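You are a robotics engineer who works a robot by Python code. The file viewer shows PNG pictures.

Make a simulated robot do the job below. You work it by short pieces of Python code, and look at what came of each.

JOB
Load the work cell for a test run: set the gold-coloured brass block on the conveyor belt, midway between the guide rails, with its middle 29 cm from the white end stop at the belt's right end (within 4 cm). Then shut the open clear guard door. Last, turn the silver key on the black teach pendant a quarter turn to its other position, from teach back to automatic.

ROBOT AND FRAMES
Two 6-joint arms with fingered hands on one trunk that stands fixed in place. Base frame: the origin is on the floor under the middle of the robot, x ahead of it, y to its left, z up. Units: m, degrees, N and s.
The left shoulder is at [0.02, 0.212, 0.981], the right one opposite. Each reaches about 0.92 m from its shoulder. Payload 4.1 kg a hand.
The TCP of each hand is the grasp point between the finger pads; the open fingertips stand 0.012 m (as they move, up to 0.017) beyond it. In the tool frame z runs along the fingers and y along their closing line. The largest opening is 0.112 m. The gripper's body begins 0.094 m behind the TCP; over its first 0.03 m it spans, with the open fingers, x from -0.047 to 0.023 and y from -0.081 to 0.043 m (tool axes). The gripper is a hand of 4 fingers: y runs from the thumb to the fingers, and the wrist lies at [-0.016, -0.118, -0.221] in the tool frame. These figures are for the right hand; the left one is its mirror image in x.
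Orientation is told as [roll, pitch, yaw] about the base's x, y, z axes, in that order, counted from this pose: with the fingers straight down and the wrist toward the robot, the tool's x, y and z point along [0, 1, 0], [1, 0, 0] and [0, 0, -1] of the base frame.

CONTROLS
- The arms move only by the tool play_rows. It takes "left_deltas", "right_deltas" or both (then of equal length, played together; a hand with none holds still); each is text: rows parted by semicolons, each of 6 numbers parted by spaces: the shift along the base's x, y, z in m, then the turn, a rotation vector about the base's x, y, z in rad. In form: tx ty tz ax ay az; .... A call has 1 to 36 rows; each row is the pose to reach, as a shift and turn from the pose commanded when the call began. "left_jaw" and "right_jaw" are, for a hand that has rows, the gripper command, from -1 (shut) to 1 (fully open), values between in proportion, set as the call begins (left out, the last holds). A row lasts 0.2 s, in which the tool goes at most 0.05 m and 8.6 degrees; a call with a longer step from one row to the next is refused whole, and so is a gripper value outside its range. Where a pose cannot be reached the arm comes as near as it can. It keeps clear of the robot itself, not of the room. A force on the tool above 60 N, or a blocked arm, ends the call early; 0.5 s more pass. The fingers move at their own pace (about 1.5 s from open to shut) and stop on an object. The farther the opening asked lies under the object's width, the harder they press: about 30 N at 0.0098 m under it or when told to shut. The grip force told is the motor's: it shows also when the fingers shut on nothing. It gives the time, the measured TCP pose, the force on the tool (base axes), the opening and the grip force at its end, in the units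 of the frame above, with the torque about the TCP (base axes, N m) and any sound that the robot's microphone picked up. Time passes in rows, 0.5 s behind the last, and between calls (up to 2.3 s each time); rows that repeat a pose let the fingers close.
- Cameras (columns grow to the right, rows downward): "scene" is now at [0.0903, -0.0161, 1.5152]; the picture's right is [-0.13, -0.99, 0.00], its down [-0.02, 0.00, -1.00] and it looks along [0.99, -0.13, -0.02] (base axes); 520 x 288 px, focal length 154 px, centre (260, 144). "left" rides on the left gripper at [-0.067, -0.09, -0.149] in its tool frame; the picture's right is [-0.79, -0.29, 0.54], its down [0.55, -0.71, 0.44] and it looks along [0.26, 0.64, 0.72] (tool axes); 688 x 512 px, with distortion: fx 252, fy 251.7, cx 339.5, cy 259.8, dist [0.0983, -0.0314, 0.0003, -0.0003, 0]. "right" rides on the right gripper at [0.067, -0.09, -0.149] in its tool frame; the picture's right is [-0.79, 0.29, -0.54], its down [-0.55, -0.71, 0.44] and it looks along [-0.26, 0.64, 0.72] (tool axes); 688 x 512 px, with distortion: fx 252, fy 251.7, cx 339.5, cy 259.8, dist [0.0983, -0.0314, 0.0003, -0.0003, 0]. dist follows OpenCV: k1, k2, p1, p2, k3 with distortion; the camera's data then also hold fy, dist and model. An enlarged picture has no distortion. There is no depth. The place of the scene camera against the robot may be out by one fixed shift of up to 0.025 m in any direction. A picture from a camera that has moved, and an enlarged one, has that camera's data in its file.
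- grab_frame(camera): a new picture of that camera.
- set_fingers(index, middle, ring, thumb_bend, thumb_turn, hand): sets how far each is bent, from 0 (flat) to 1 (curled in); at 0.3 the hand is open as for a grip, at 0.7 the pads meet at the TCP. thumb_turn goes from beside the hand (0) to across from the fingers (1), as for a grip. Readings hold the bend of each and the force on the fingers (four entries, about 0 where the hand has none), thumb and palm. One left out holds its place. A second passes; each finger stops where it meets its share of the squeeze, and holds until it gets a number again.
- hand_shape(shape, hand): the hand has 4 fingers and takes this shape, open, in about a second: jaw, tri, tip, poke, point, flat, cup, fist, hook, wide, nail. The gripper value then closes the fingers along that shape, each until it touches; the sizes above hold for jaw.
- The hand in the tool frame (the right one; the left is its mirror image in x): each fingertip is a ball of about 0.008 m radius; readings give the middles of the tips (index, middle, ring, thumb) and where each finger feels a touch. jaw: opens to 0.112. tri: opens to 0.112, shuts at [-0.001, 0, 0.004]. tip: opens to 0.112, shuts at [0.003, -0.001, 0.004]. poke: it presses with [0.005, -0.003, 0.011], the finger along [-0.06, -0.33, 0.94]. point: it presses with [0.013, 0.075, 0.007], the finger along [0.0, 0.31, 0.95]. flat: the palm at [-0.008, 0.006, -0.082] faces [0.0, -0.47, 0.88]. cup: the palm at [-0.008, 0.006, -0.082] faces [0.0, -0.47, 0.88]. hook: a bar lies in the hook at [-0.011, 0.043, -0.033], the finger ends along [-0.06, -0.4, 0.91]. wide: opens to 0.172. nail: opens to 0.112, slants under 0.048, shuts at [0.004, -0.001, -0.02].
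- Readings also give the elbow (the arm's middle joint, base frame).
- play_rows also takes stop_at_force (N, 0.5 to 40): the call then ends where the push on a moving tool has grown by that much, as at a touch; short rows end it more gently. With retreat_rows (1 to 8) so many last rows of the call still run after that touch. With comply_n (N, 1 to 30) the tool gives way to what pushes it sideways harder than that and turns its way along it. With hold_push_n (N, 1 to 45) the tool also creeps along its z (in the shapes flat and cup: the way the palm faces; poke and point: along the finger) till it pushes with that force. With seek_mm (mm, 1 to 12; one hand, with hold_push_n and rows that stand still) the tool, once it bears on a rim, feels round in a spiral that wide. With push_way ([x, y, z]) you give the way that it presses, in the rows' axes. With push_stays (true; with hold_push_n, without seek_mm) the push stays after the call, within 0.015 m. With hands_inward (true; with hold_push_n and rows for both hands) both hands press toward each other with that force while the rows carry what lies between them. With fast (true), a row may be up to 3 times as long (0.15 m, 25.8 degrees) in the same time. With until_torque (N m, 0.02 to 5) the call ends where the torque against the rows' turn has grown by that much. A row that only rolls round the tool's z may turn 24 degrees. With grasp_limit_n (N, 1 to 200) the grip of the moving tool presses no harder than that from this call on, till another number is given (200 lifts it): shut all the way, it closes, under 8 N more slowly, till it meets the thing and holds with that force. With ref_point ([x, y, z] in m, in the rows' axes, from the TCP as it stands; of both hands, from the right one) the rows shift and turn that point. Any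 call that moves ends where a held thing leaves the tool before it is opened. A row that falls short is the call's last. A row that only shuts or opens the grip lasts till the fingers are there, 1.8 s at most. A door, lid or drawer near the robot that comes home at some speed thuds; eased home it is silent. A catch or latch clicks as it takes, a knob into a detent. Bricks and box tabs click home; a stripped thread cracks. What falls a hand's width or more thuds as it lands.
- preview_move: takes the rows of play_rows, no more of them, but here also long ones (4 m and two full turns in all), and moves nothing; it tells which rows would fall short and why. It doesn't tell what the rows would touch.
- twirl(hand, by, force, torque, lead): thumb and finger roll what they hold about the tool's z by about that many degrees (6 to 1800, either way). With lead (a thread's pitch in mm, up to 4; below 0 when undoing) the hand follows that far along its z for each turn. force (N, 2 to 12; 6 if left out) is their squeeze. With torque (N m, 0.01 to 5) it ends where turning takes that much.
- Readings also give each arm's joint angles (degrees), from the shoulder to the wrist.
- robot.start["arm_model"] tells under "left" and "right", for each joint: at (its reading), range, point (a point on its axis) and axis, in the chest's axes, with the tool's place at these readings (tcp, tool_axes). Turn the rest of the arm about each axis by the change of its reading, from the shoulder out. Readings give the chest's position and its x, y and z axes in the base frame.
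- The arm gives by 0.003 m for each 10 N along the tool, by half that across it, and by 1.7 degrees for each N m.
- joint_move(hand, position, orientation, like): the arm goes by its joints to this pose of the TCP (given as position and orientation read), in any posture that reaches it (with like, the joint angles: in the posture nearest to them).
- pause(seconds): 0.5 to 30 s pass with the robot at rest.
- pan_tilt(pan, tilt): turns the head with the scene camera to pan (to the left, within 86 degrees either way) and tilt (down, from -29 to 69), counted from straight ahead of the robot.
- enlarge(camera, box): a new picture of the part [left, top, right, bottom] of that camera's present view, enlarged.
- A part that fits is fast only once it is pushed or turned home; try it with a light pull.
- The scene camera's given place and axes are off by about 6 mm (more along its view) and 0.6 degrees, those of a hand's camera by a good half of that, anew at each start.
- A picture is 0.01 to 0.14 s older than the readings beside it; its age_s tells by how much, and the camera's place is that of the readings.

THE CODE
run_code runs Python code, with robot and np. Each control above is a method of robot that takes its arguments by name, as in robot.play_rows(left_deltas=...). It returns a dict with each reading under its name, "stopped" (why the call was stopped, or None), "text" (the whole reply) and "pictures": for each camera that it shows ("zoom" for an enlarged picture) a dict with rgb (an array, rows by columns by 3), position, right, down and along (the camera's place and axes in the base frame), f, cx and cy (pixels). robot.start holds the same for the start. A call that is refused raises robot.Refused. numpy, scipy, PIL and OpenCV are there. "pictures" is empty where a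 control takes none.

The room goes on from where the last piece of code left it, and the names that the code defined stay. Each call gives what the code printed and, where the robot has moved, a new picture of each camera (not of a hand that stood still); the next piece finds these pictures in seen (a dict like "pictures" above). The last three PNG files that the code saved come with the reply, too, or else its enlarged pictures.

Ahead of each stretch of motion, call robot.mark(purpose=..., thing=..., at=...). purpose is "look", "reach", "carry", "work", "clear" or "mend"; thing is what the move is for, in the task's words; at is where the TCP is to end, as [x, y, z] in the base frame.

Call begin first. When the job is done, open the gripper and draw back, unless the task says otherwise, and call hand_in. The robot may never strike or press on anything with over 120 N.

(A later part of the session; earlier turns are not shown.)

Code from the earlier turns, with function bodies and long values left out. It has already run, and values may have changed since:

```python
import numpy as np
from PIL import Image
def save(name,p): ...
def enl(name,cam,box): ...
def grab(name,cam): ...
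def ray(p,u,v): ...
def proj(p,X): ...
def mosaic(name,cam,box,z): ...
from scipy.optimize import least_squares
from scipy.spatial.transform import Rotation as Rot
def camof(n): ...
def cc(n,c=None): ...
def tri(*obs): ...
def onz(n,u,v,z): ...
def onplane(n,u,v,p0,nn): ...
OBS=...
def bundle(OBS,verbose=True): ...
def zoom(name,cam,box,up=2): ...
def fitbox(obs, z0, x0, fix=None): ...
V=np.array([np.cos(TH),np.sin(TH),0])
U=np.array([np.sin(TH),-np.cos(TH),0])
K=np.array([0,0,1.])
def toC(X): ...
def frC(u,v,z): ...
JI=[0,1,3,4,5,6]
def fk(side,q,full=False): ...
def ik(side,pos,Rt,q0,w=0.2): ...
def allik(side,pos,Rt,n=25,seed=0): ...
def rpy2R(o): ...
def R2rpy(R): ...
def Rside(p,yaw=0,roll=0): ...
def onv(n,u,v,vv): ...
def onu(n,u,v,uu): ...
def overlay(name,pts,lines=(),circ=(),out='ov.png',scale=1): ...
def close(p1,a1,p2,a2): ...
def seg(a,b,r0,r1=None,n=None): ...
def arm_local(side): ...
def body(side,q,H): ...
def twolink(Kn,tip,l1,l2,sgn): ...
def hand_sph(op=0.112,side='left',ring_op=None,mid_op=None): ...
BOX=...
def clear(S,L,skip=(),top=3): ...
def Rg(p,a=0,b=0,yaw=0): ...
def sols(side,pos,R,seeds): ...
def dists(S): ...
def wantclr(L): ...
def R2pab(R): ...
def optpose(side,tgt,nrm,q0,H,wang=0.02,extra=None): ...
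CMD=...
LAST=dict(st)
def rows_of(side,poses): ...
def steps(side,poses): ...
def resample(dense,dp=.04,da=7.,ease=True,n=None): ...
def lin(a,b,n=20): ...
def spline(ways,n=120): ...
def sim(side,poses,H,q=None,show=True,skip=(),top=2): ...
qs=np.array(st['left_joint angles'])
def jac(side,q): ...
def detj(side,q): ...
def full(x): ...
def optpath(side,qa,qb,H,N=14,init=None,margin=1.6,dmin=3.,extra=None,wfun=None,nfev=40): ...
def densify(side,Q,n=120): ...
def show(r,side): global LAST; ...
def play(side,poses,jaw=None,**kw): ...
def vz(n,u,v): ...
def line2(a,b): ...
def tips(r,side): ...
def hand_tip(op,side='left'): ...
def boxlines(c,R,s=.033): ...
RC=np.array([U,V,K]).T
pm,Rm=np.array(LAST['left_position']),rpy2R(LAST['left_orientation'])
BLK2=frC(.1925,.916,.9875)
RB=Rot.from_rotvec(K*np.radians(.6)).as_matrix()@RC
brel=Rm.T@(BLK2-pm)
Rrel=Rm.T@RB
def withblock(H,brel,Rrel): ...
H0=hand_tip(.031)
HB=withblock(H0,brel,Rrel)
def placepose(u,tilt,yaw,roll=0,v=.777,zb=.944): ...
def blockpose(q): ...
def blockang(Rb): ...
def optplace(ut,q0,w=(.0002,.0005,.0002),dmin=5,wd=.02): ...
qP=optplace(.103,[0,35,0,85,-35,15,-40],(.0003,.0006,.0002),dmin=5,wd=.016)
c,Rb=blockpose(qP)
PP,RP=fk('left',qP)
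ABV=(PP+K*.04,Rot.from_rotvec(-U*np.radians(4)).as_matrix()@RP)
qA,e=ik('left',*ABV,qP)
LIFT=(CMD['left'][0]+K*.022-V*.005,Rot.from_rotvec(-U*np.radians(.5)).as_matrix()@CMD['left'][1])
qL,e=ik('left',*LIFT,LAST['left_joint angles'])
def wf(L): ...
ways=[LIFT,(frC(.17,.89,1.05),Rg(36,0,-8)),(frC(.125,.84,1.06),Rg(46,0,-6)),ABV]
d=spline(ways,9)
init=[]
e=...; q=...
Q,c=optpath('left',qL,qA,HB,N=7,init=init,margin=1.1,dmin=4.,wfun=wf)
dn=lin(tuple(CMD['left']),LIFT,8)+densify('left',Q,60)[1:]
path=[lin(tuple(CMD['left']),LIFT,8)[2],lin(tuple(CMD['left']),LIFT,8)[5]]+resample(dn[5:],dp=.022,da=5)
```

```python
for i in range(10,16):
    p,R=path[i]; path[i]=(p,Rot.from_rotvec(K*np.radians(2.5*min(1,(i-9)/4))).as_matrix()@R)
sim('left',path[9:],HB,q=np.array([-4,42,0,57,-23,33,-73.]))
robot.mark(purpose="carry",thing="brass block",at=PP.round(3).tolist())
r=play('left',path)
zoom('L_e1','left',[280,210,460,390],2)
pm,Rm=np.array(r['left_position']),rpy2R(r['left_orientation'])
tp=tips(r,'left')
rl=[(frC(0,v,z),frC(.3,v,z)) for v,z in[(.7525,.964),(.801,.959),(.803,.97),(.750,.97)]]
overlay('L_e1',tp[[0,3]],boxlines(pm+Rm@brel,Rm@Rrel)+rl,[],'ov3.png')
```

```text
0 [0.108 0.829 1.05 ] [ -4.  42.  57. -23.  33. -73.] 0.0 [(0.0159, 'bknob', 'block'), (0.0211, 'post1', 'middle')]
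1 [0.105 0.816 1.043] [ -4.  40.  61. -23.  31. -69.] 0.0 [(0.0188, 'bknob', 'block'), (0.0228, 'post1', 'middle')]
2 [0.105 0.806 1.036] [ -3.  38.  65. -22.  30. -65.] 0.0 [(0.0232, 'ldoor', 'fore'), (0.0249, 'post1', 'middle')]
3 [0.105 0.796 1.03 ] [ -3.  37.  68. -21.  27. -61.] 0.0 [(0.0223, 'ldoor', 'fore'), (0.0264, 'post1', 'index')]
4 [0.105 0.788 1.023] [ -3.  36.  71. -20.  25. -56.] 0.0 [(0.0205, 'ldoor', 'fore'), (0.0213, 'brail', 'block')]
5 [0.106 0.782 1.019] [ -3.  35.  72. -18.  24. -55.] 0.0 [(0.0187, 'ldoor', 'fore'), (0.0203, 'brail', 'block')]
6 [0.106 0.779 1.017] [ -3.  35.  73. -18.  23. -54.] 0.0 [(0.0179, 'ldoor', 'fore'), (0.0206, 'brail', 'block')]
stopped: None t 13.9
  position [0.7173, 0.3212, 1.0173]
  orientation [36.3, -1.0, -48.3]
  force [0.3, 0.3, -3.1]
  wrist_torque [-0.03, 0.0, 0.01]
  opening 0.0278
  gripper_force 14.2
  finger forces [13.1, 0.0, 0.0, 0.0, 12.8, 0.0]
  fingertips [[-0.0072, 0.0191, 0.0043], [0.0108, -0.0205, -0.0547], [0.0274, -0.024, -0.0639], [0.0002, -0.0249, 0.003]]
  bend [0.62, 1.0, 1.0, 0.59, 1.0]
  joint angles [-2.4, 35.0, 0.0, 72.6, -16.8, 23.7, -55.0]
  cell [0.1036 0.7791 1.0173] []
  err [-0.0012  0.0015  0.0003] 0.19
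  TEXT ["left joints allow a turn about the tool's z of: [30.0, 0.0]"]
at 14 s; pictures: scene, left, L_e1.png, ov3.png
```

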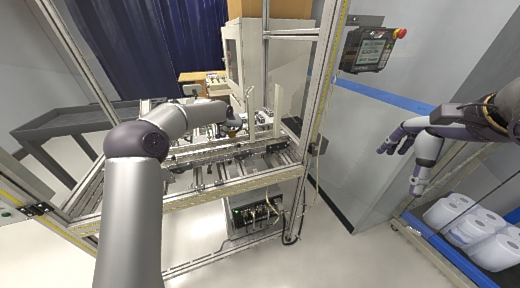

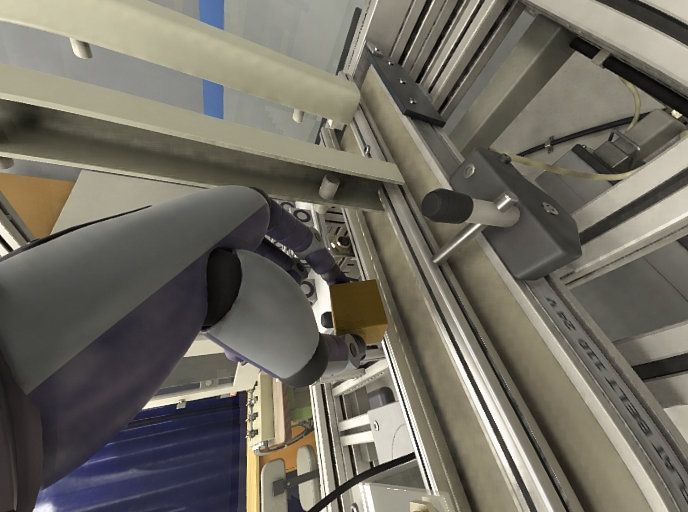

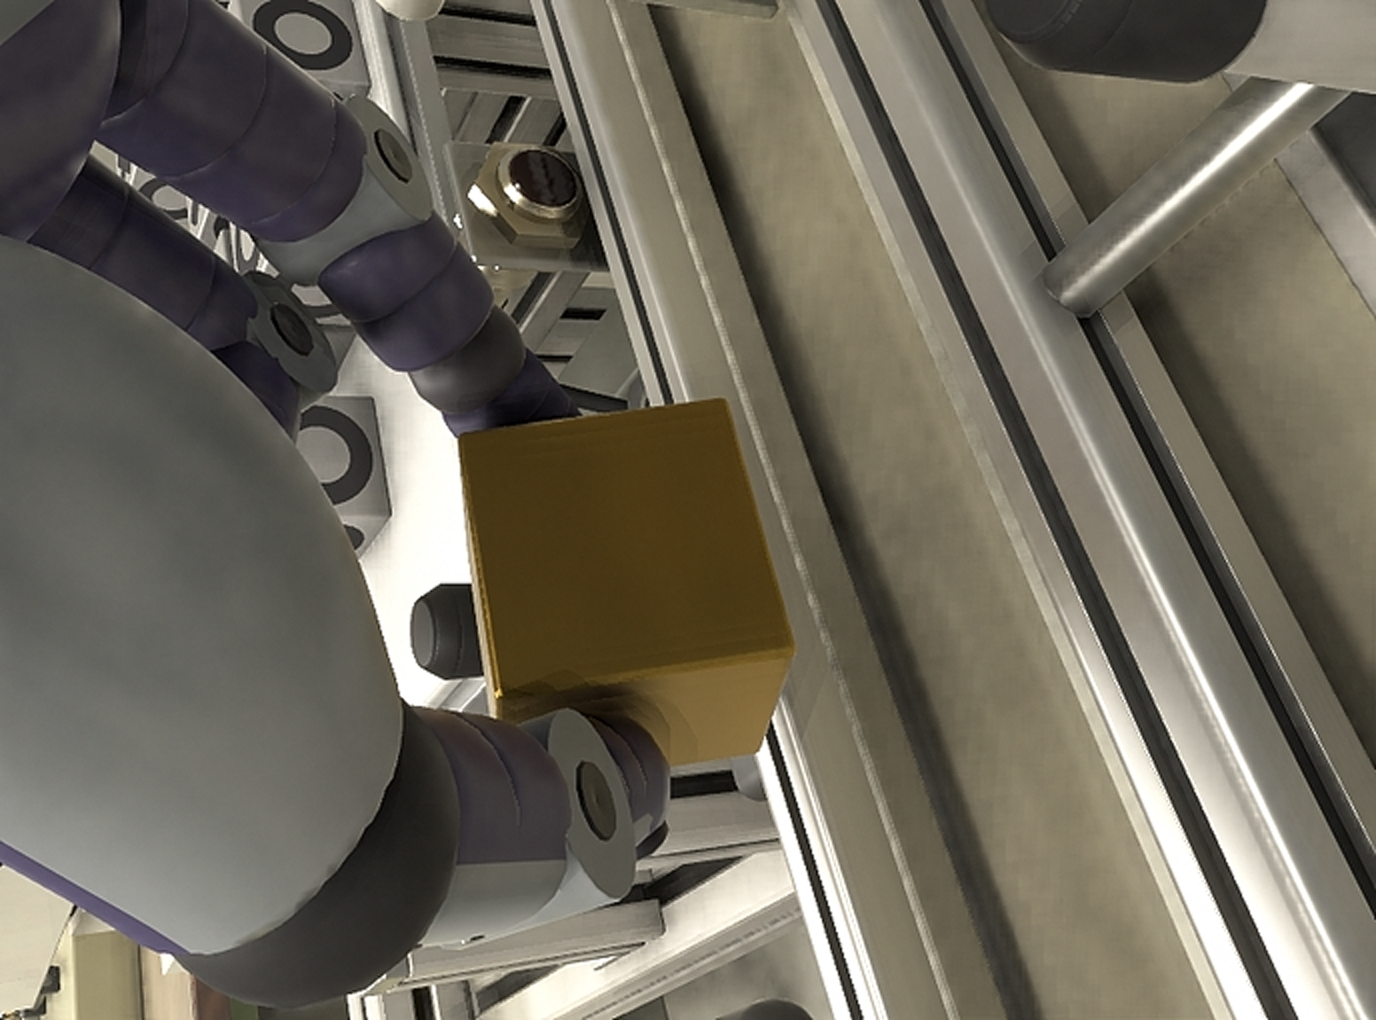

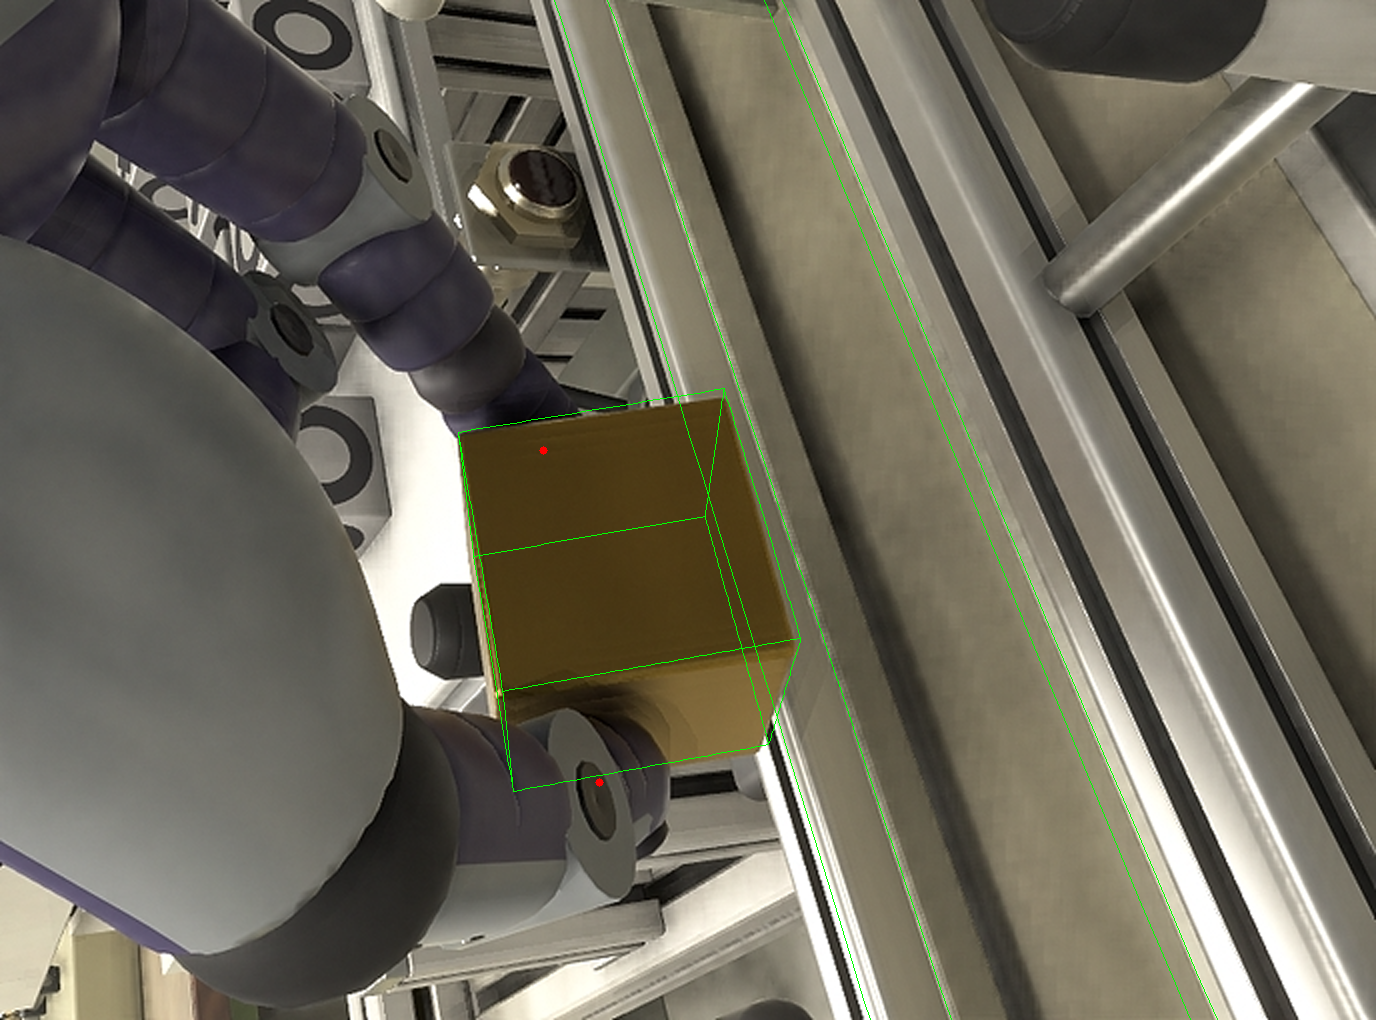

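```python
print('front guide inner',line2(('L_c2',900,521),('L_e1',1003,520)),line2(('L_c2',900,521),('L_e1',1200,1000)))
print('back guide top',line2(('L_c2',900,832),('L_e1',830,650)),'bottom',line2(('L_c2',900,797),('L_e1',830,515)))
print('front groove',line2(('L_c2',900,443),('L_e1',1050,520)),'back groove',line2(('L_c2',900,908),('L_e1',815,860)))
print('belt edge',line2(('L_c2',1000,143),('L_e1',1340,255)))
print('rod',toC(tri(('L_c2',778,268),('L_e1',1068,288))[0]))
c=pm+Rm@brel; print(toC(c),blockang(Rm@Rrel))
```

```text
front guide inner [0.7529 0.9638] [0.7523 0.9654]
back guide top [0.803 0.957] bottom [0.8025 0.9486]
front groove [0.7419 0.9682] back groove [0.8093 0.9666]
belt edge [0.7118 0.9404]
rod [0.1186 0.7307 0.9614]
[0.1012 0.7759 1.0064] [ 3.3079  3.7055 22.6237]
at 14 s; pictures: none, as the robot has not moved
```

```python
PT=PP+V*.0045
ways=[tuple(CMD['left']),(PT+K*.014,RP),(PT-K*.007,RP)]
path=resample(lin(ways[0],ways[1]),n=3,ease=False)+resample(lin(ways[1],ways[2]),n=6,ease=False)
sim('left',path,H0)
r=play('left',path,stop_at_force=2.5)
pm,Rm=np.array(r['left_position']),rpy2R(r['left_orientation'])
c=pm+Rm@brel; print(toC(c),blockang(Rm@Rrel),'lowest',c[2]-.0165*np.abs((Rm@Rrel)[2]).sum())
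zoom('L_f1','left',[280,210,460,390],2)
overlay('L_f1',[],boxlines(c,Rm@Rrel),[],'ov3.png')
```

```text
0 [0.106 0.781 1.008] [ -2.  35.  75. -18.  20. -55.] 0.0 [(0.0167, 'ldoor', 'fore'), (0.0267, 'post1', 'index')]
1 [0.106 0.782 1.   ] [ -1.  35.  78. -18.  17. -56.] 0.0 [(0.0155, 'ldoor', 'fore'), (0.0202, 'brail', 'index')]
2 [0.106 0.784 0.991] [ -1.  35.  80. -19.  14. -57.] 0.0 [(0.0133, 'brail', 'index'), (0.0143, 'ldoor', 'fore')]
3 [0.106 0.784 0.988] [ -1.  35.  80. -19.  13. -57.] 0.0 [(0.0114, 'brail', 'index'), (0.0141, 'ldoor', 'fore')]
4 [0.106 0.784 0.984] [ -1.  35.  81. -19.  12. -57.] 0.0 [(0.01, 'brail', 'index'), (0.0139, 'ldoor', 'fore')]
5 [0.106 0.784 0.98 ] [ -0.  36.  81. -20.  12. -56.] 0.0 [(0.0092, 'brail', 'index'), (0.0138, 'ldoor', 'fore')]
6 [0.106 0.784 0.977] [ -0.  36.  81. -20.  11. -56.] 0.0 [(0.0088, 'brail', 'thumb'), (0.0134, 'frail', 'index')]
7 [0.106 0.784 0.974] [ -0.  36.  82. -21.  10. -55.] 0.0 [(0.0083, 'brail', 'thumb'), (0.011, 'frail', 'index')]
8 [0.106 0.784 0.97 ] [  0.  36.  83. -22.  10. -55.] 0.0 [(0.0083, 'brail', 'thumb'), (0.0086, 'frail', 'index')]
stopped: stopped in row 9 (left hand): the force on the tool changed by as much as was asked; the commanded pose now lies on the row's line, as far along as the tool got t 16.6
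  position [0.7212, 0.3224, 0.9782]
  orientation [40.0, -1.4, -50.7]
  force [-0.9, -0.3, -2.2]
  wrist_torque [0.0, -0.04, -0.02]
  opening 0.0279
  gripper_force 14.1
  finger forces [14.1, 0.0, 0.0, 0.0, 14.0, 0.0]
  fingertips [[-0.0072, 0.0191, 0.0043], [0.0108, -0.0205, -0.0547], [0.0274, -0.024, -0.0639], [-0.0011, -0.0245, 0.0033]]
  bend [0.62, 1.0, 1.0, 0.59, 1.0]
  joint angles [-0.4, 35.8, 0.0, 81.0, -19.2, 11.7, -56.7]
  cell [0.1047 0.783  0.9782] []
  err [-0.0012  0.0003  0.0082] 0.36
  TEXT ["left joints allow a turn about the tool's z of: [50.0, 0.0]", "stopped in row 9 (left hand): the force on the tool changed by as much as was asked; the commanded pose now lies on the row's line, as far along as the tool got"]
[0.1021 0.7806 0.9671] [ 1.2272  3.7291 18.8952] lowest 0.9451170547768433
at 17 s; pictures: scene, left, L_f1.png, ov3.png
```

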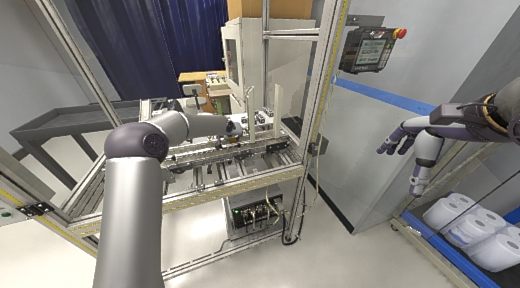

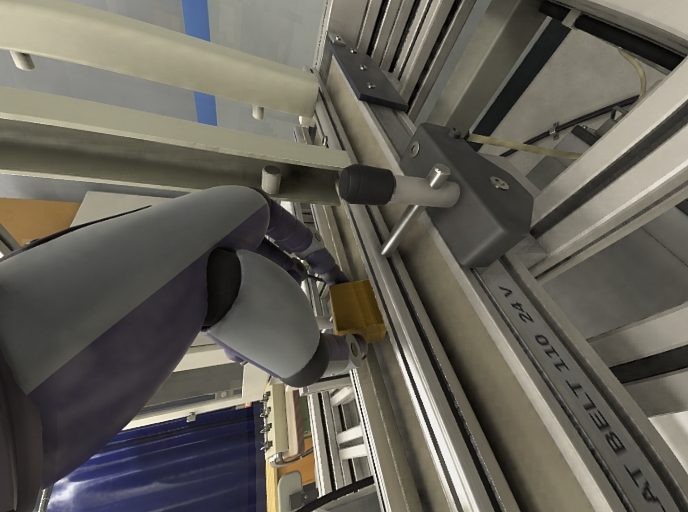

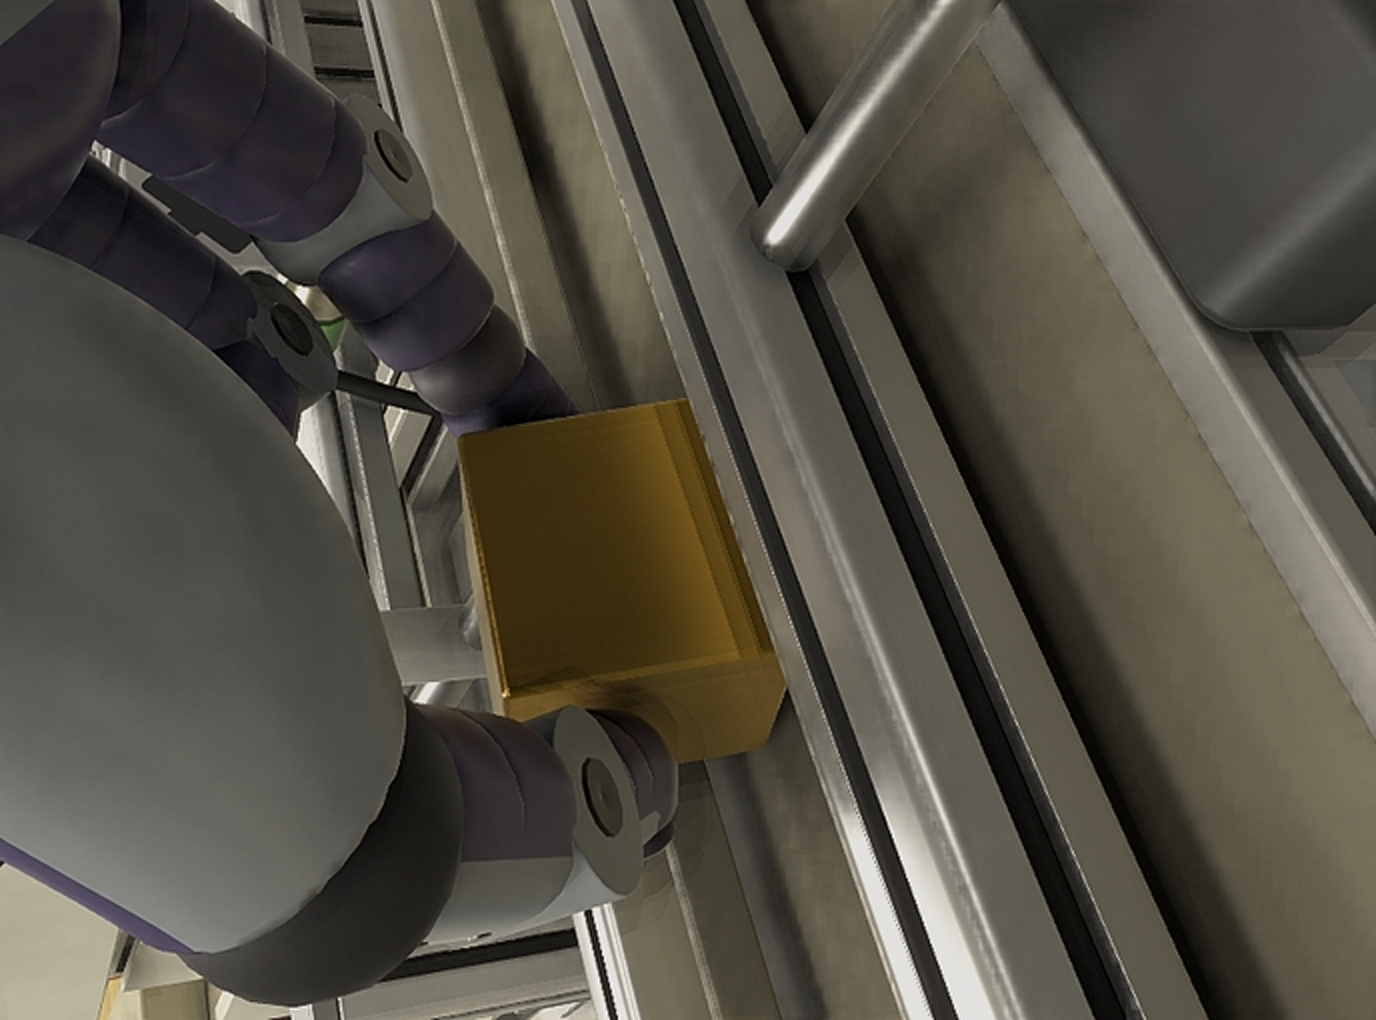

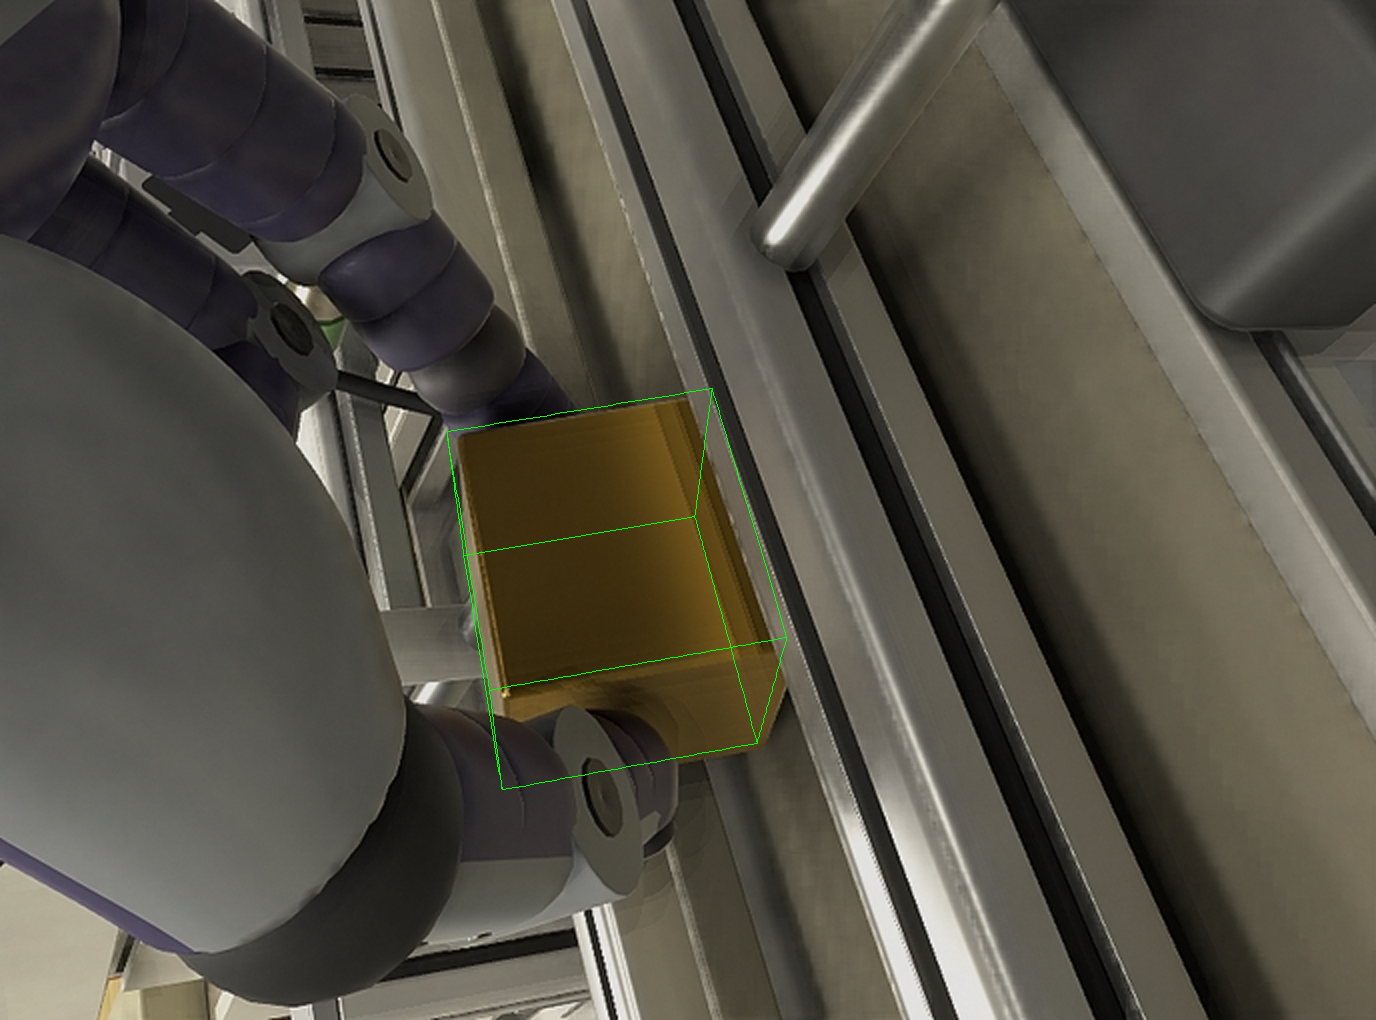

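```python
p0,R0_=CMD['left']
tgt=(p0-K*.0055-V*.005,R0_)
r=play('left',resample(lin((p0,R0_),tgt),n=4,ease=False)+[tgt],grasp_limit_n=4)
pm,Rm=np.array(r['left_position']),rpy2R(r['left_orientation'])
tp=tips(r,'left'); print(toC(tp)[[0,3]])
zoom('L_f2','left',[280,210,460,390],2)
cflat=frC(.101,.7777,.9605)
overlay('L_f2',[],boxlines(cflat,RC),[],'ov3.png')
```

```text
stopped: None t 18.1
  position [0.7175, 0.3189, 0.973]
  orientation [40.0, -1.4, -50.8]
  force [-1.7, 0.3, 0.2]
  wrist_torque [0.0, -0.06, -0.01]
  opening 0.0262
  gripper_force 4.8
  finger forces [4.6, 0.0, 0.0, 0.1, 5.4, 0.0]
  fingertips [[-0.0077, 0.0196, 0.0054], [0.011, -0.0199, -0.051], [0.0269, -0.0232, -0.0608], [-0.001, -0.0264, 0.0047]]
  bend [0.61, 0.99, 1.0, 0.58, 1.0]
  joint angles [-0.3, 35.2, 0.0, 84.1, -23.6, 9.3, -52.3]
  cell [0.1057 0.778  0.973 ] []
  err [ 0.0006 -0.0009  0.0003] 0.1
  TEXT ["left joints allow a turn about the tool's z of: [0.0, 0.0]"]
[[0.1257 0.7782 0.9644]
 [0.0793 0.7768 0.9681]]
at 18 s; pictures: scene, left, L_f2.png, ov3.png
```

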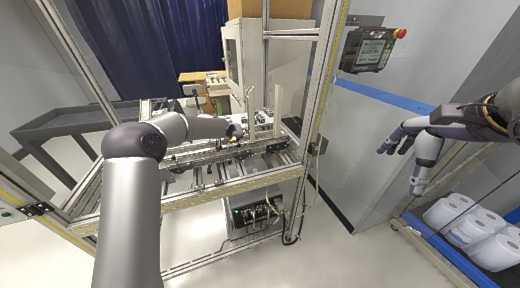

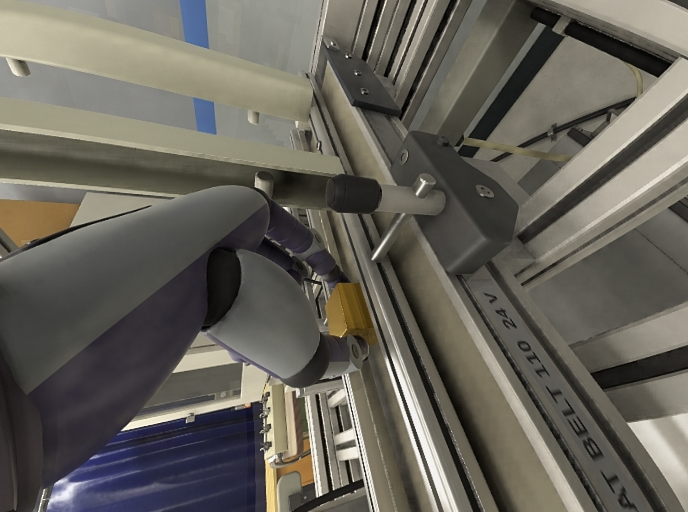

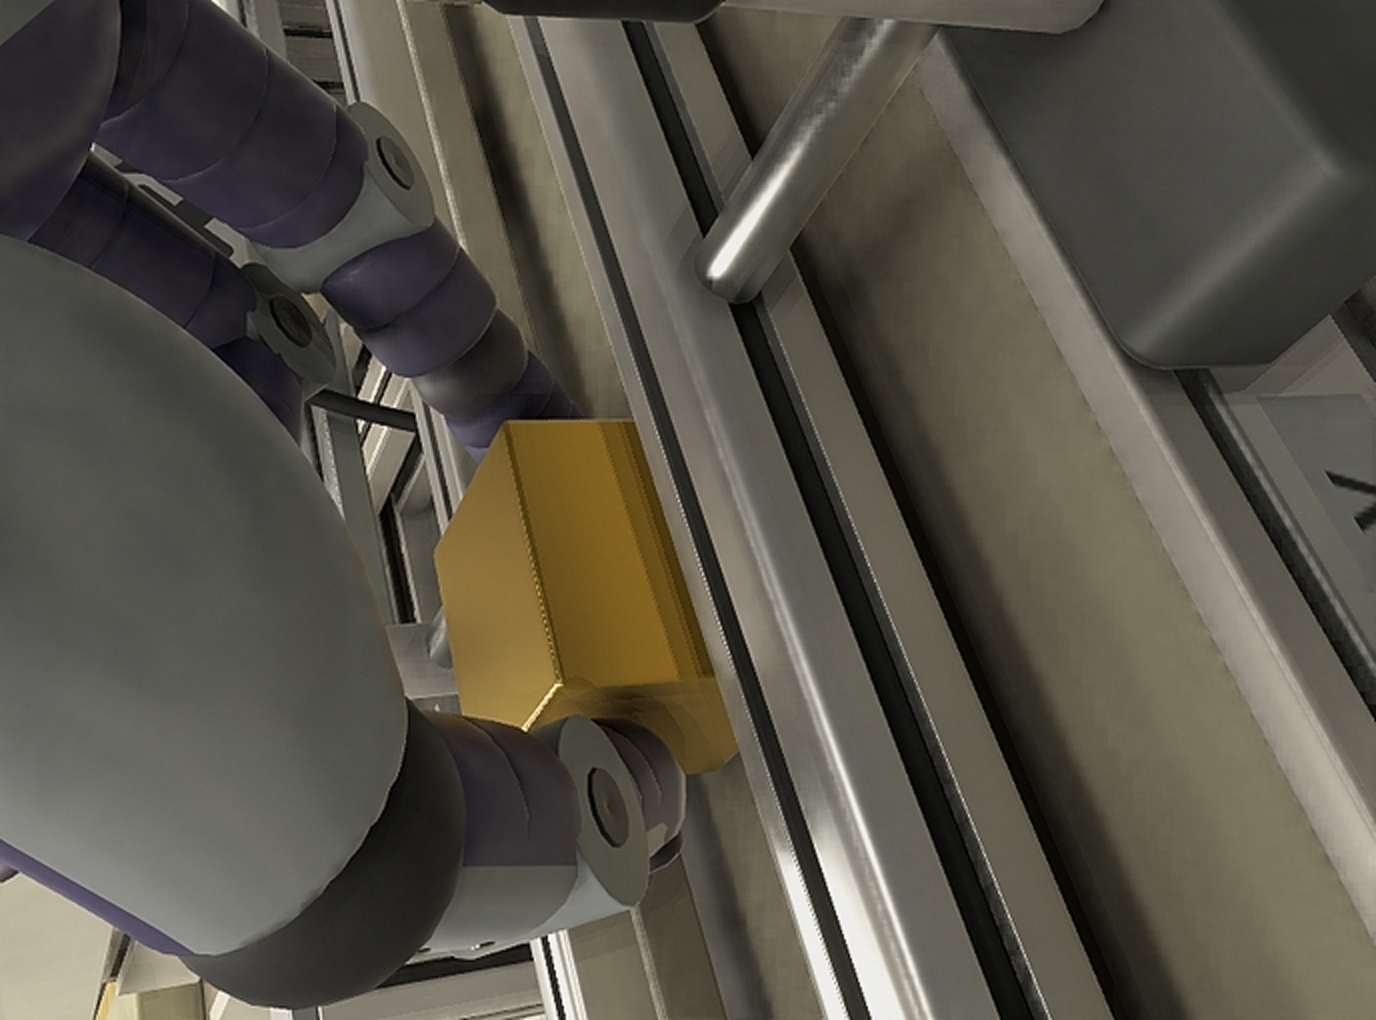

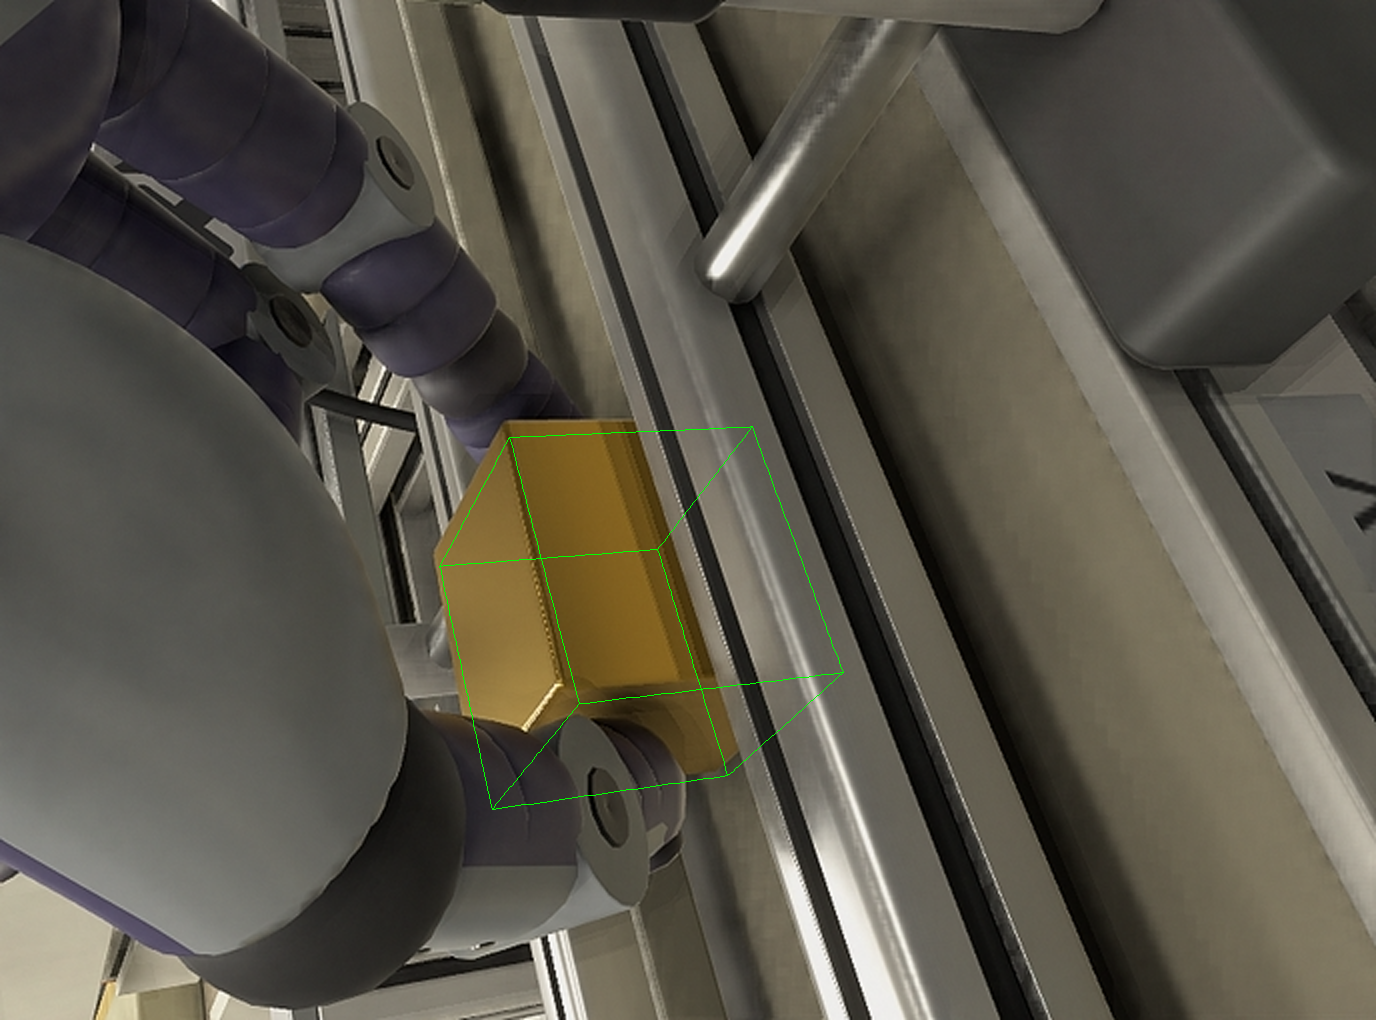

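```python
hp=tri(('s_blk2',881,591),('R_blk',1328,806),('mL',1410,320)); print('hinge pin top',hp,toC(hp[0]))
cb=tri(('m1',1709,961),('mR',1073,1203)); print('door low corner',cb,toC(cb[0]))
def hray(n,u,v):
    o,d=ray(cc(n),u,v); return o[:2],d[:2]
def vert(*obs):
    A=np.zeros((2,2));b=np.zeros(2)
    for o in obs:
        p,d=hray(*o); d=d/np.linalg.norm(d); M=np.eye(2)-np.outer(d,d); A+=M;b+=M@p
    return np.linalg.solve(A,b)
E=vert(('m1',2080,675),('mR',1478,1182),('scene0',418,175)); print('edge',E,toC(np.r_[E,0]))
HG=hp[0].copy(); dd=np.r_[E,0]-np.r_[HG[:2],0]; print(np.linalg.norm(dd),np.degrees(np.arctan2(dd@-V,dd@-U)))
nd=np.cross(dd/np.linalg.norm(dd),K)
for nm,a in dict(htop=(397,90),hbot=(396,139),dtop=(423,10),sign1=(303,71),sign2=(354,81)).items():
    X=onplane('scene0',*a,HG,nd); print(nm,X,toC(X),np.linalg.norm((X-HG)[:2]))
print('left handle',onv('scene0',30,65,.57),onv('scene0',32,134,.57))
print('key',tri(('s_pend',478,299),('pend0',247,127)))
for k in ['py','pg','pB']: print(k,toC(tri(*OBS[k])[0]))
```

```text
hinge pin top (array([ 0.7063, -0.0657,  1.0119]), [0.0015, 0.0011, 0.0023]) [0.427  0.5664 1.0119]
door low corner (array([ 0.4426, -0.4619,  0.8584]), [0.0004, 0.0004]) [0.6256 0.1339 0.8584]
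edge [ 0.4408 -0.4575] [0.6209 0.1346 0.    ]
0.4732821442378455 114.17508545045386
htop [ 0.4654 -0.4212  1.6283] [0.6029 0.1746 1.6283] 0.4294334174234698
hbot [ 0.4651 -0.4216  1.4983] [0.6031 0.1742 1.4983] 0.42993284359304307
dtop [ 0.4395 -0.4594  1.8195] [0.6218 0.1325 1.8195] 0.47558588078285086
sign1 [ 0.6039 -0.2168  1.7274] [0.5018 0.3999 1.7274] 0.18252936750013685
sign2 [ 0.5207 -0.3396  1.6688] [0.5625 0.2646 1.6688] 0.33086034818333854
left handle [-0.0922  0.57    1.6295] [-0.092   0.57    1.5019]
key (array([ 0.7816, -0.1964,  1.42  ]), [0.0006, 0.0006])
py [0.6716 0.5633 1.3857]
pg [0.692  0.5632 1.3856]
pB [0.687  0.5647 1.3208]
at 18 s; pictures: none, as the robot has not moved
```

```python
BOX['block']=(.0865,.1195,.7615,.7945,.944,.977)
BK=list(BOX); BLO=np.array([BOX[k][0::2] for k in BK]); BHI=np.array([BOX[k][1::2] for k in BK])
H=hand_tip(.05)
PARK=(np.array([.22,.40,1.14]),rpy2R([0,0,15]))
qk,e=ik('left',*PARK,qs); S,L=body('left',qk,H); print(qk[JI].round(0),e,detj('left',qk),clear(S,L),(np.linalg.norm(S[:,:2]-HG[:2],axis=1)-S[:,3]).min())
p0,R0_=CMD['left']
UP=(p0+K*.045-V*.003,Rot.from_rotvec(K*np.radians(3)).as_matrix()@Rot.from_rotvec(-U*np.radians(4)).as_matrix()@R0_)
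qU=sim('left',resample(lin((p0,R0_),UP),n=4,ease=False),H)
ways=[UP,(frC(.095,.70,1.09),Rg(60,8,-25)),(frC(.05,.54,1.14),rpy2R([8,0,-15])),(frC(-.06,.43,1.15),rpy2R([0,0,5])),PARK]
d=spline(ways,14); q=qU; init=[]
for p,R in d[1:-1]:
    q,e=ik('left',p,R,q); init.append(q[JI])
Q,c=optpath('left',qU,qk,H,N=12,init=init,margin=lambda t:min(2.5,1+6*t),dmin=6.,wfun=lambda L:np.maximum(wantclr(L),.016))
up=lin((p0,R0_),UP,9)
path=[(p0,R0_),(p0,R0_),up[2],up[5]]+resample(up[5:]+densify('left',Q,100)[1:],dp=.042,da=7.5)
sim('left',path,H); print(len(path),steps('left',path).max(0))
print(robot.preview_move(left_deltas=rows_of('left',path))['text'])
```

```text
[-13. -38. 122. -36.  67.  28.] 2.286789265750148e-08 -6.596354497767615 [(0.1238, 'ldoor', 'ring'), (0.2511, 'lhandle', 'wrist'), (0.3036, 'sill', 'index')] 0.6336621205931723
0 [0.105 0.777 0.984] [ -1.  35.  82. -22.  13. -53.] 0.0 [(0.0066, 'block', 'thumb'), (0.0141, 'frail', 'thumb')]
1 [0.105 0.776 0.995] [ -2.  35.  79. -21.  16. -53.] 0.0 [(0.012, 'block', 'thumb'), (0.0178, 'ldoor', 'fore')]
2 [0.105 0.776 1.006] [ -2.  34.  77. -20.  19. -52.] 0.0 [(0.0189, 'ldoor', 'fore'), (0.0194, 'block', 'index')]
3 [0.105 0.775 1.018] [ -3.  34.  74. -19.  23. -52.] 0.0 [(0.02, 'ldoor', 'fore'), (0.0236, 'post1', 'index')]
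0 [0.105 0.778 0.973] [ -0.  35.  84. -23.   9. -53.] 0.0 [(0.0063, 'block', 'thumb'), (0.0064, 'frail', 'index')]
1 [0.105 0.778 0.973] [ -0.  35.  84. -23.   9. -53.] 0.0 [(0.0063, 'block', 'thumb'), (0.0064, 'frail', 'index')]
2 [0.105 0.777 0.984] [ -1.  35.  82. -22.  13. -53.] 0.0 [(0.0066, 'block', 'thumb'), (0.0141, 'frail', 'thumb')]
3 [0.105 0.776 1.001] [ -2.  34.  78. -20.  18. -52.] 0.0 [(0.0155, 'block', 'index'), (0.0183, 'ldoor', 'fore')]
4 [0.104 0.77  1.02 ] [ -3.  34.  75. -21.  24. -51.] 0.0 [(0.0226, 'ldoor', 'fore'), (0.0245, 'post1', 'index')]
5 [0.091 0.736 1.037] [ -6.  30.  79. -29.  31. -42.] 0.0 [(0.0283, 'ldoor', 'wrist'), (0.0344, 'post1', 'index')]
6 [0.079 0.702 1.054] [-10.  26.  83. -35.  38. -34.] 0.0 [(0.0293, 'fknob', 'index'), (0.0335, 'ldoor', 'wrist')]
7 [0.066 0.667 1.069] [-13.  22.  87. -39.  43. -25.] 0.0 [(0.0404, 'ldoor', 'wrist'), (0.0443, 'fknob', 'index')]
8 [0.053 0.631 1.081] [-15.  18.  92. -40.  47. -17.] 0.0 [(0.0485, 'ldoor', 'wrist'), (0.0727, 'fknob', 'index')]
9 [0.037 0.596 1.092] [-18.  13.  97. -40.  49. -10.] 0.0 [(0.0474, 'ldoor', 'thumb'), (0.1068, 'fknob', 'index')]
10 [0.018 0.561 1.1  ] [-20.   8. 102. -40.  52.  -4.] 0.0 [(0.0365, 'ldoor', 'thumb'), (0.1329, 'lhandle', 'wrist')]
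11 [-0.004  0.529  1.108] [-21.   2. 106. -38.  54.   1.] 0.0 [(0.0405, 'ldoor', 'ring'), (0.1258, 'lhandle', 'wrist')]
12 [-0.031  0.499  1.114] [-22.  -4. 110. -37.  56.   6.] 0.0 [(0.0372, 'ldoor', 'ring'), (0.1274, 'lhandle', 'wrist')]
13 [-0.062  0.474  1.12 ] [-22. -11. 114. -36.  58.  10.] 0.0 [(0.0466, 'ldoor', 'ring'), (0.139, 'lhandle', 'wrist')]
14 [-0.095  0.453  1.125] [-22. -17. 117. -35.  59.  14.] 0.0 [(0.0648, 'ldoor', 'ring'), (0.1553, 'lhandle', 'wrist')]
15 [-0.131  0.435  1.13 ] [-20. -24. 120. -35.  61.  18.] 0.0 [(0.0818, 'ldoor', 'ring'), (0.1789, 'lhandle', 'wrist')]
16 [-0.165  0.42   1.134] [-19. -29. 121. -35.  63.  21.] 0.0 [(0.0969, 'ldoor', 'ring'), (0.2048, 'lhandle', 'wrist')]
17 [-0.196  0.408  1.137] [-16. -34. 122. -36.  65.  24.] 0.0 [(0.1102, 'ldoor', 'ring'), (0.2283, 'lhandle', 'wrist')]
18 [-0.215  0.401  1.139] [-14. -37. 122. -36.  66.  27.] 0.0 [(0.119, 'ldoor', 'ring'), (0.2434, 'lhandle', 'wrist')]
19 [-0.225  0.397  1.14 ] [-13. -38. 122. -36.  67.  28.] 0.0 [(0.1238, 'ldoor', 'ring'), (0.2511, 'lhandle', 'wrist')]
20 [0.0402 7.1794]
every row is in reach
left fingertips at the last pose, as now bent (base frame): [[0.241, 0.397, 1.134], [0.199, 0.405, 1.189], [0.191, 0.42, 1.2], [0.195, 0.392, 1.135]]
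at 18 s; pictures: scene
```

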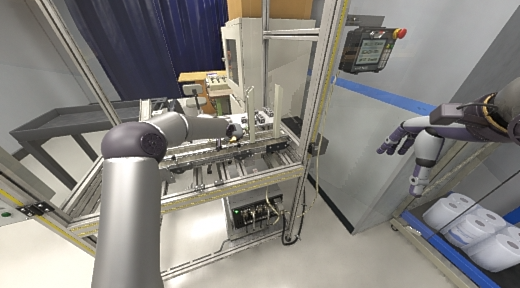

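```python
PARK=(np.array([.28,.38,1.15]),rpy2R([0,0,10]))
qk,e=ik('left',*PARK,qs); S,L=body('left',qk,H); print(qk[JI].round(0),e,detj('left',qk),clear(S,L),(np.linalg.norm(S[:,:2]-HG[:2],axis=1)-S[:,3]).min())
ways=[UP,(frC(.095,.70,1.09),Rg(60,8,-25)),(frC(.05,.56,1.14),rpy2R([8,0,-15])),(frC(-.06,.47,1.15),rpy2R([0,0,0])),PARK]
d=spline(ways,14); q=qU; init=[]
for p,R in d[1:-1]:
    q,e=ik('left',p,R,q); init.append(q[JI])
Q,c=optpath('left',qU,qk,H,N=12,init=init,margin=lambda t:min(2.5,1+6*t),dmin=6.,wfun=lambda L:np.maximum(wantclr(L),.016))
path=[(p0,R0_),(p0,R0_),up[2],up[5]]+resample(up[5:]+densify('left',Q,100)[1:],dp=.042,da=7.5)
q=np.array(LAST['left_joint angles']); mins=[]
for p,R in path:
    q,e=ik('left',p,R,q); mins.append(clear(*body('left',q,H),top=1)[0])
print(mins,steps('left',path).max(0))
pv=robot.preview_move(left_deltas=rows_of('left',path))['text']; print(pv)
assert 'every row is in reach' in pv and min(m[0] for m in mins[4:])>.018
robot.mark(purpose="clear",thing="brass block",at=PARK[0].tolist())
r=play('left',path,jaw=2*.05/.112-1)
print(r['left_elbow'])
q=mosaic('s_g1','scene',[205,100,300,165],10)
```

```text
[-13. -29. 117. -34.  62.  25.] 4.206800534057176e-09 -10.72609445794536 [(0.0811, 'ldoor', 'ring'), (0.1964, 'lhandle', 'wrist'), (0.2844, 'catch', 'index')] 0.5758748159272561
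[(0.0063, 'block', 'thumb'), (0.0063, 'block', 'thumb'), (0.0066, 'block', 'thumb'), (0.0155, 'block', 'index'), (0.0226, 'ldoor', 'fore'), (0.0285, 'ldoor', 'wrist'), (0.0305, 'fknob', 'index'), (0.0422, 'ldoor', 'wrist'), (0.0505, 'ldoor', 'wrist'), (0.0519, 'ldoor', 'thumb'), (0.04, 'ldoor', 'thumb'), (0.0429, 'ldoor', 'ring'), (0.0385, 'ldoor', 'ring'), (0.0422, 'ldoor', 'ring'), (0.0543, 'ldoor', 'ring'), (0.0642, 'ldoor', 'ring'), (0.0726, 'ldoor', 'ring'), (0.0781, 'ldoor', 'ring'), (0.0811, 'ldoor', 'ring')] [0.04   7.1385]
every row is in reach
left fingertips at the last pose, as now bent (base frame): [[0.301, 0.375, 1.144], [0.259, 0.387, 1.199], [0.253, 0.402, 1.21], [0.255, 0.374, 1.145]]
stopped: None t 23.3
  position [0.2805, 0.3808, 1.1474]
  orientation [0.0, -0.1, 9.9]
  force [-1.3, 0.8, -1.1]
  wrist_torque [0.01, -0.01, -0.03]
  opening 0.0488
  gripper_force 0.0
  finger forces [0.0, 0.0, 0.1, 0.1, 0.0, 0.0]
  fingertips [[-0.0096, 0.0321, 0.0051], [0.0104, -0.0165, -0.0342], [0.0264, -0.0208, -0.0452], [-0.0009, -0.034, 0.0031]]
  bend [0.52, 0.91, 0.94, 0.51, 1.0]
  joint angles [-12.6, -28.6, 0.0, 117.5, -34.3, 61.0, 24.5]
  cell [-0.1766  0.4388  1.1474] []
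  err [ 0.0005  0.0008 -0.0026] 0.14
  TEXT ["left joints allow a turn about the tool's z of: [110.0, -100.0]"]
[-0.1223, 0.3624, 1.2929]
at 23 s; pictures: scene, left, s_g1.png
```

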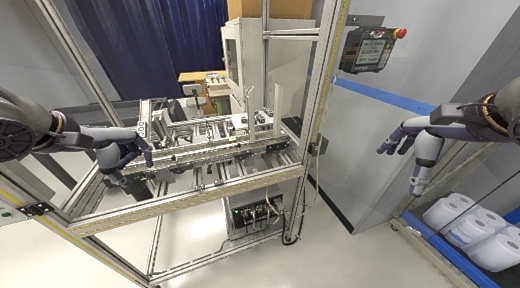

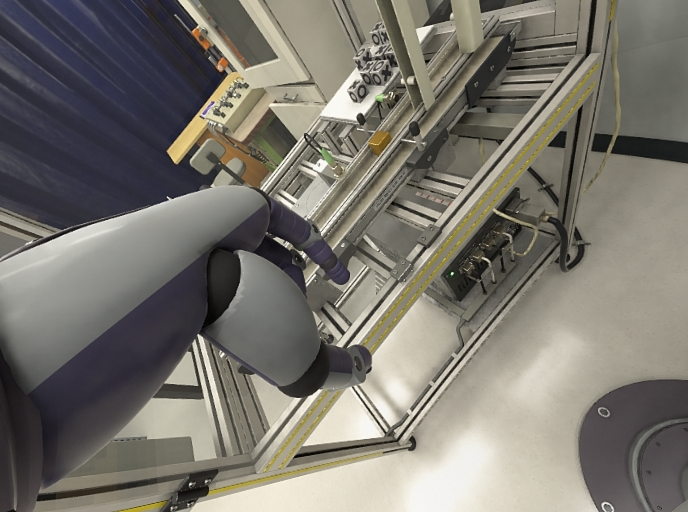

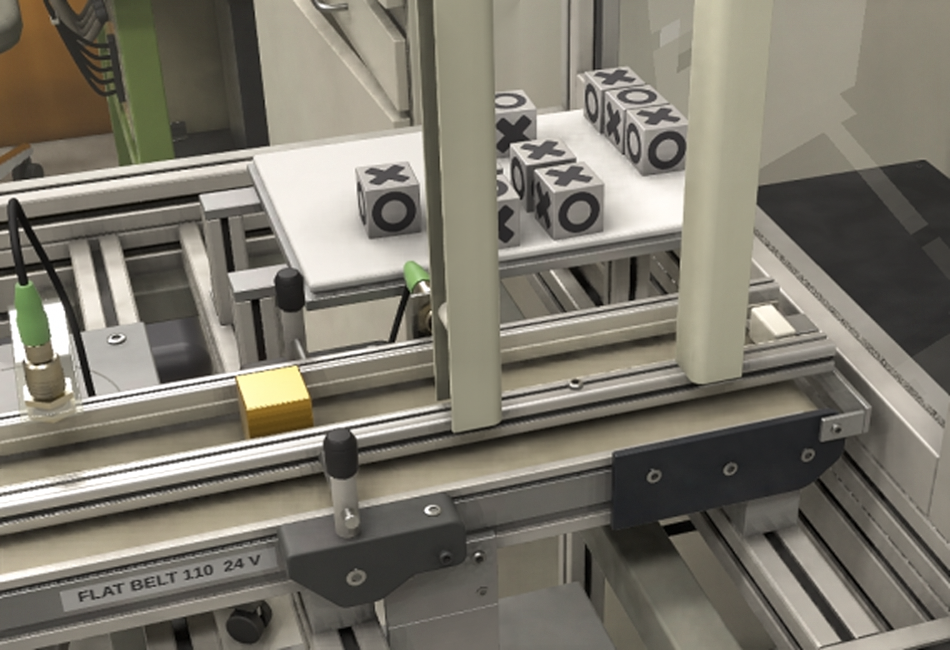

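```python
cs=np.array([onz('s_g1',u,v,.977) for u,v in[(236,374),(299,366),(310,399),(246,409)]]); print(toC(cs),toC(cs.mean(0)))
ss=np.array([onz('s_g1',u,v,.9668) for u,v in[(751,308),(772,305),(796,332),(775,336)]]); print(toC(ss))
print('dist to stop face',toC(ss[[0,3]].mean(0))[0]-toC(cs.mean(0))[0])
print('xcube now',toC(onz('s_g1',356,167,1.004)),'before',toC(onz('s_b3',364,227,1.004)))
robot.mark(purpose="look",thing="clear guard door",at=[0.3945,-0.212,1.183])
r=robot.pan_tilt(pan=-35,tilt=18); LAST=r
q=mosaic('s_h1','scene',[0,0,520,288],3.5)
Image.fromarray(q['rgb']).save('view.png')
```

```text
[[0.087  0.7974 0.977 ]
 [0.1202 0.7942 0.977 ]
 [0.1193 0.7609 0.977 ]
 [0.0864 0.7626 0.977 ]] [0.1032 0.7788 0.977 ]
[[0.3825 0.7863 0.9668]
 [0.3954 0.7855 0.9668]
 [0.3951 0.7536 0.9668]
 [0.3819 0.7535 0.9668]]
dist to stop face 0.27899999999999997
xcube now [0.1939 0.9688 1.004 ] before [0.1931 0.9668 1.004 ]
at 25 s; pictures: scene, s_h1.png, view.png
```

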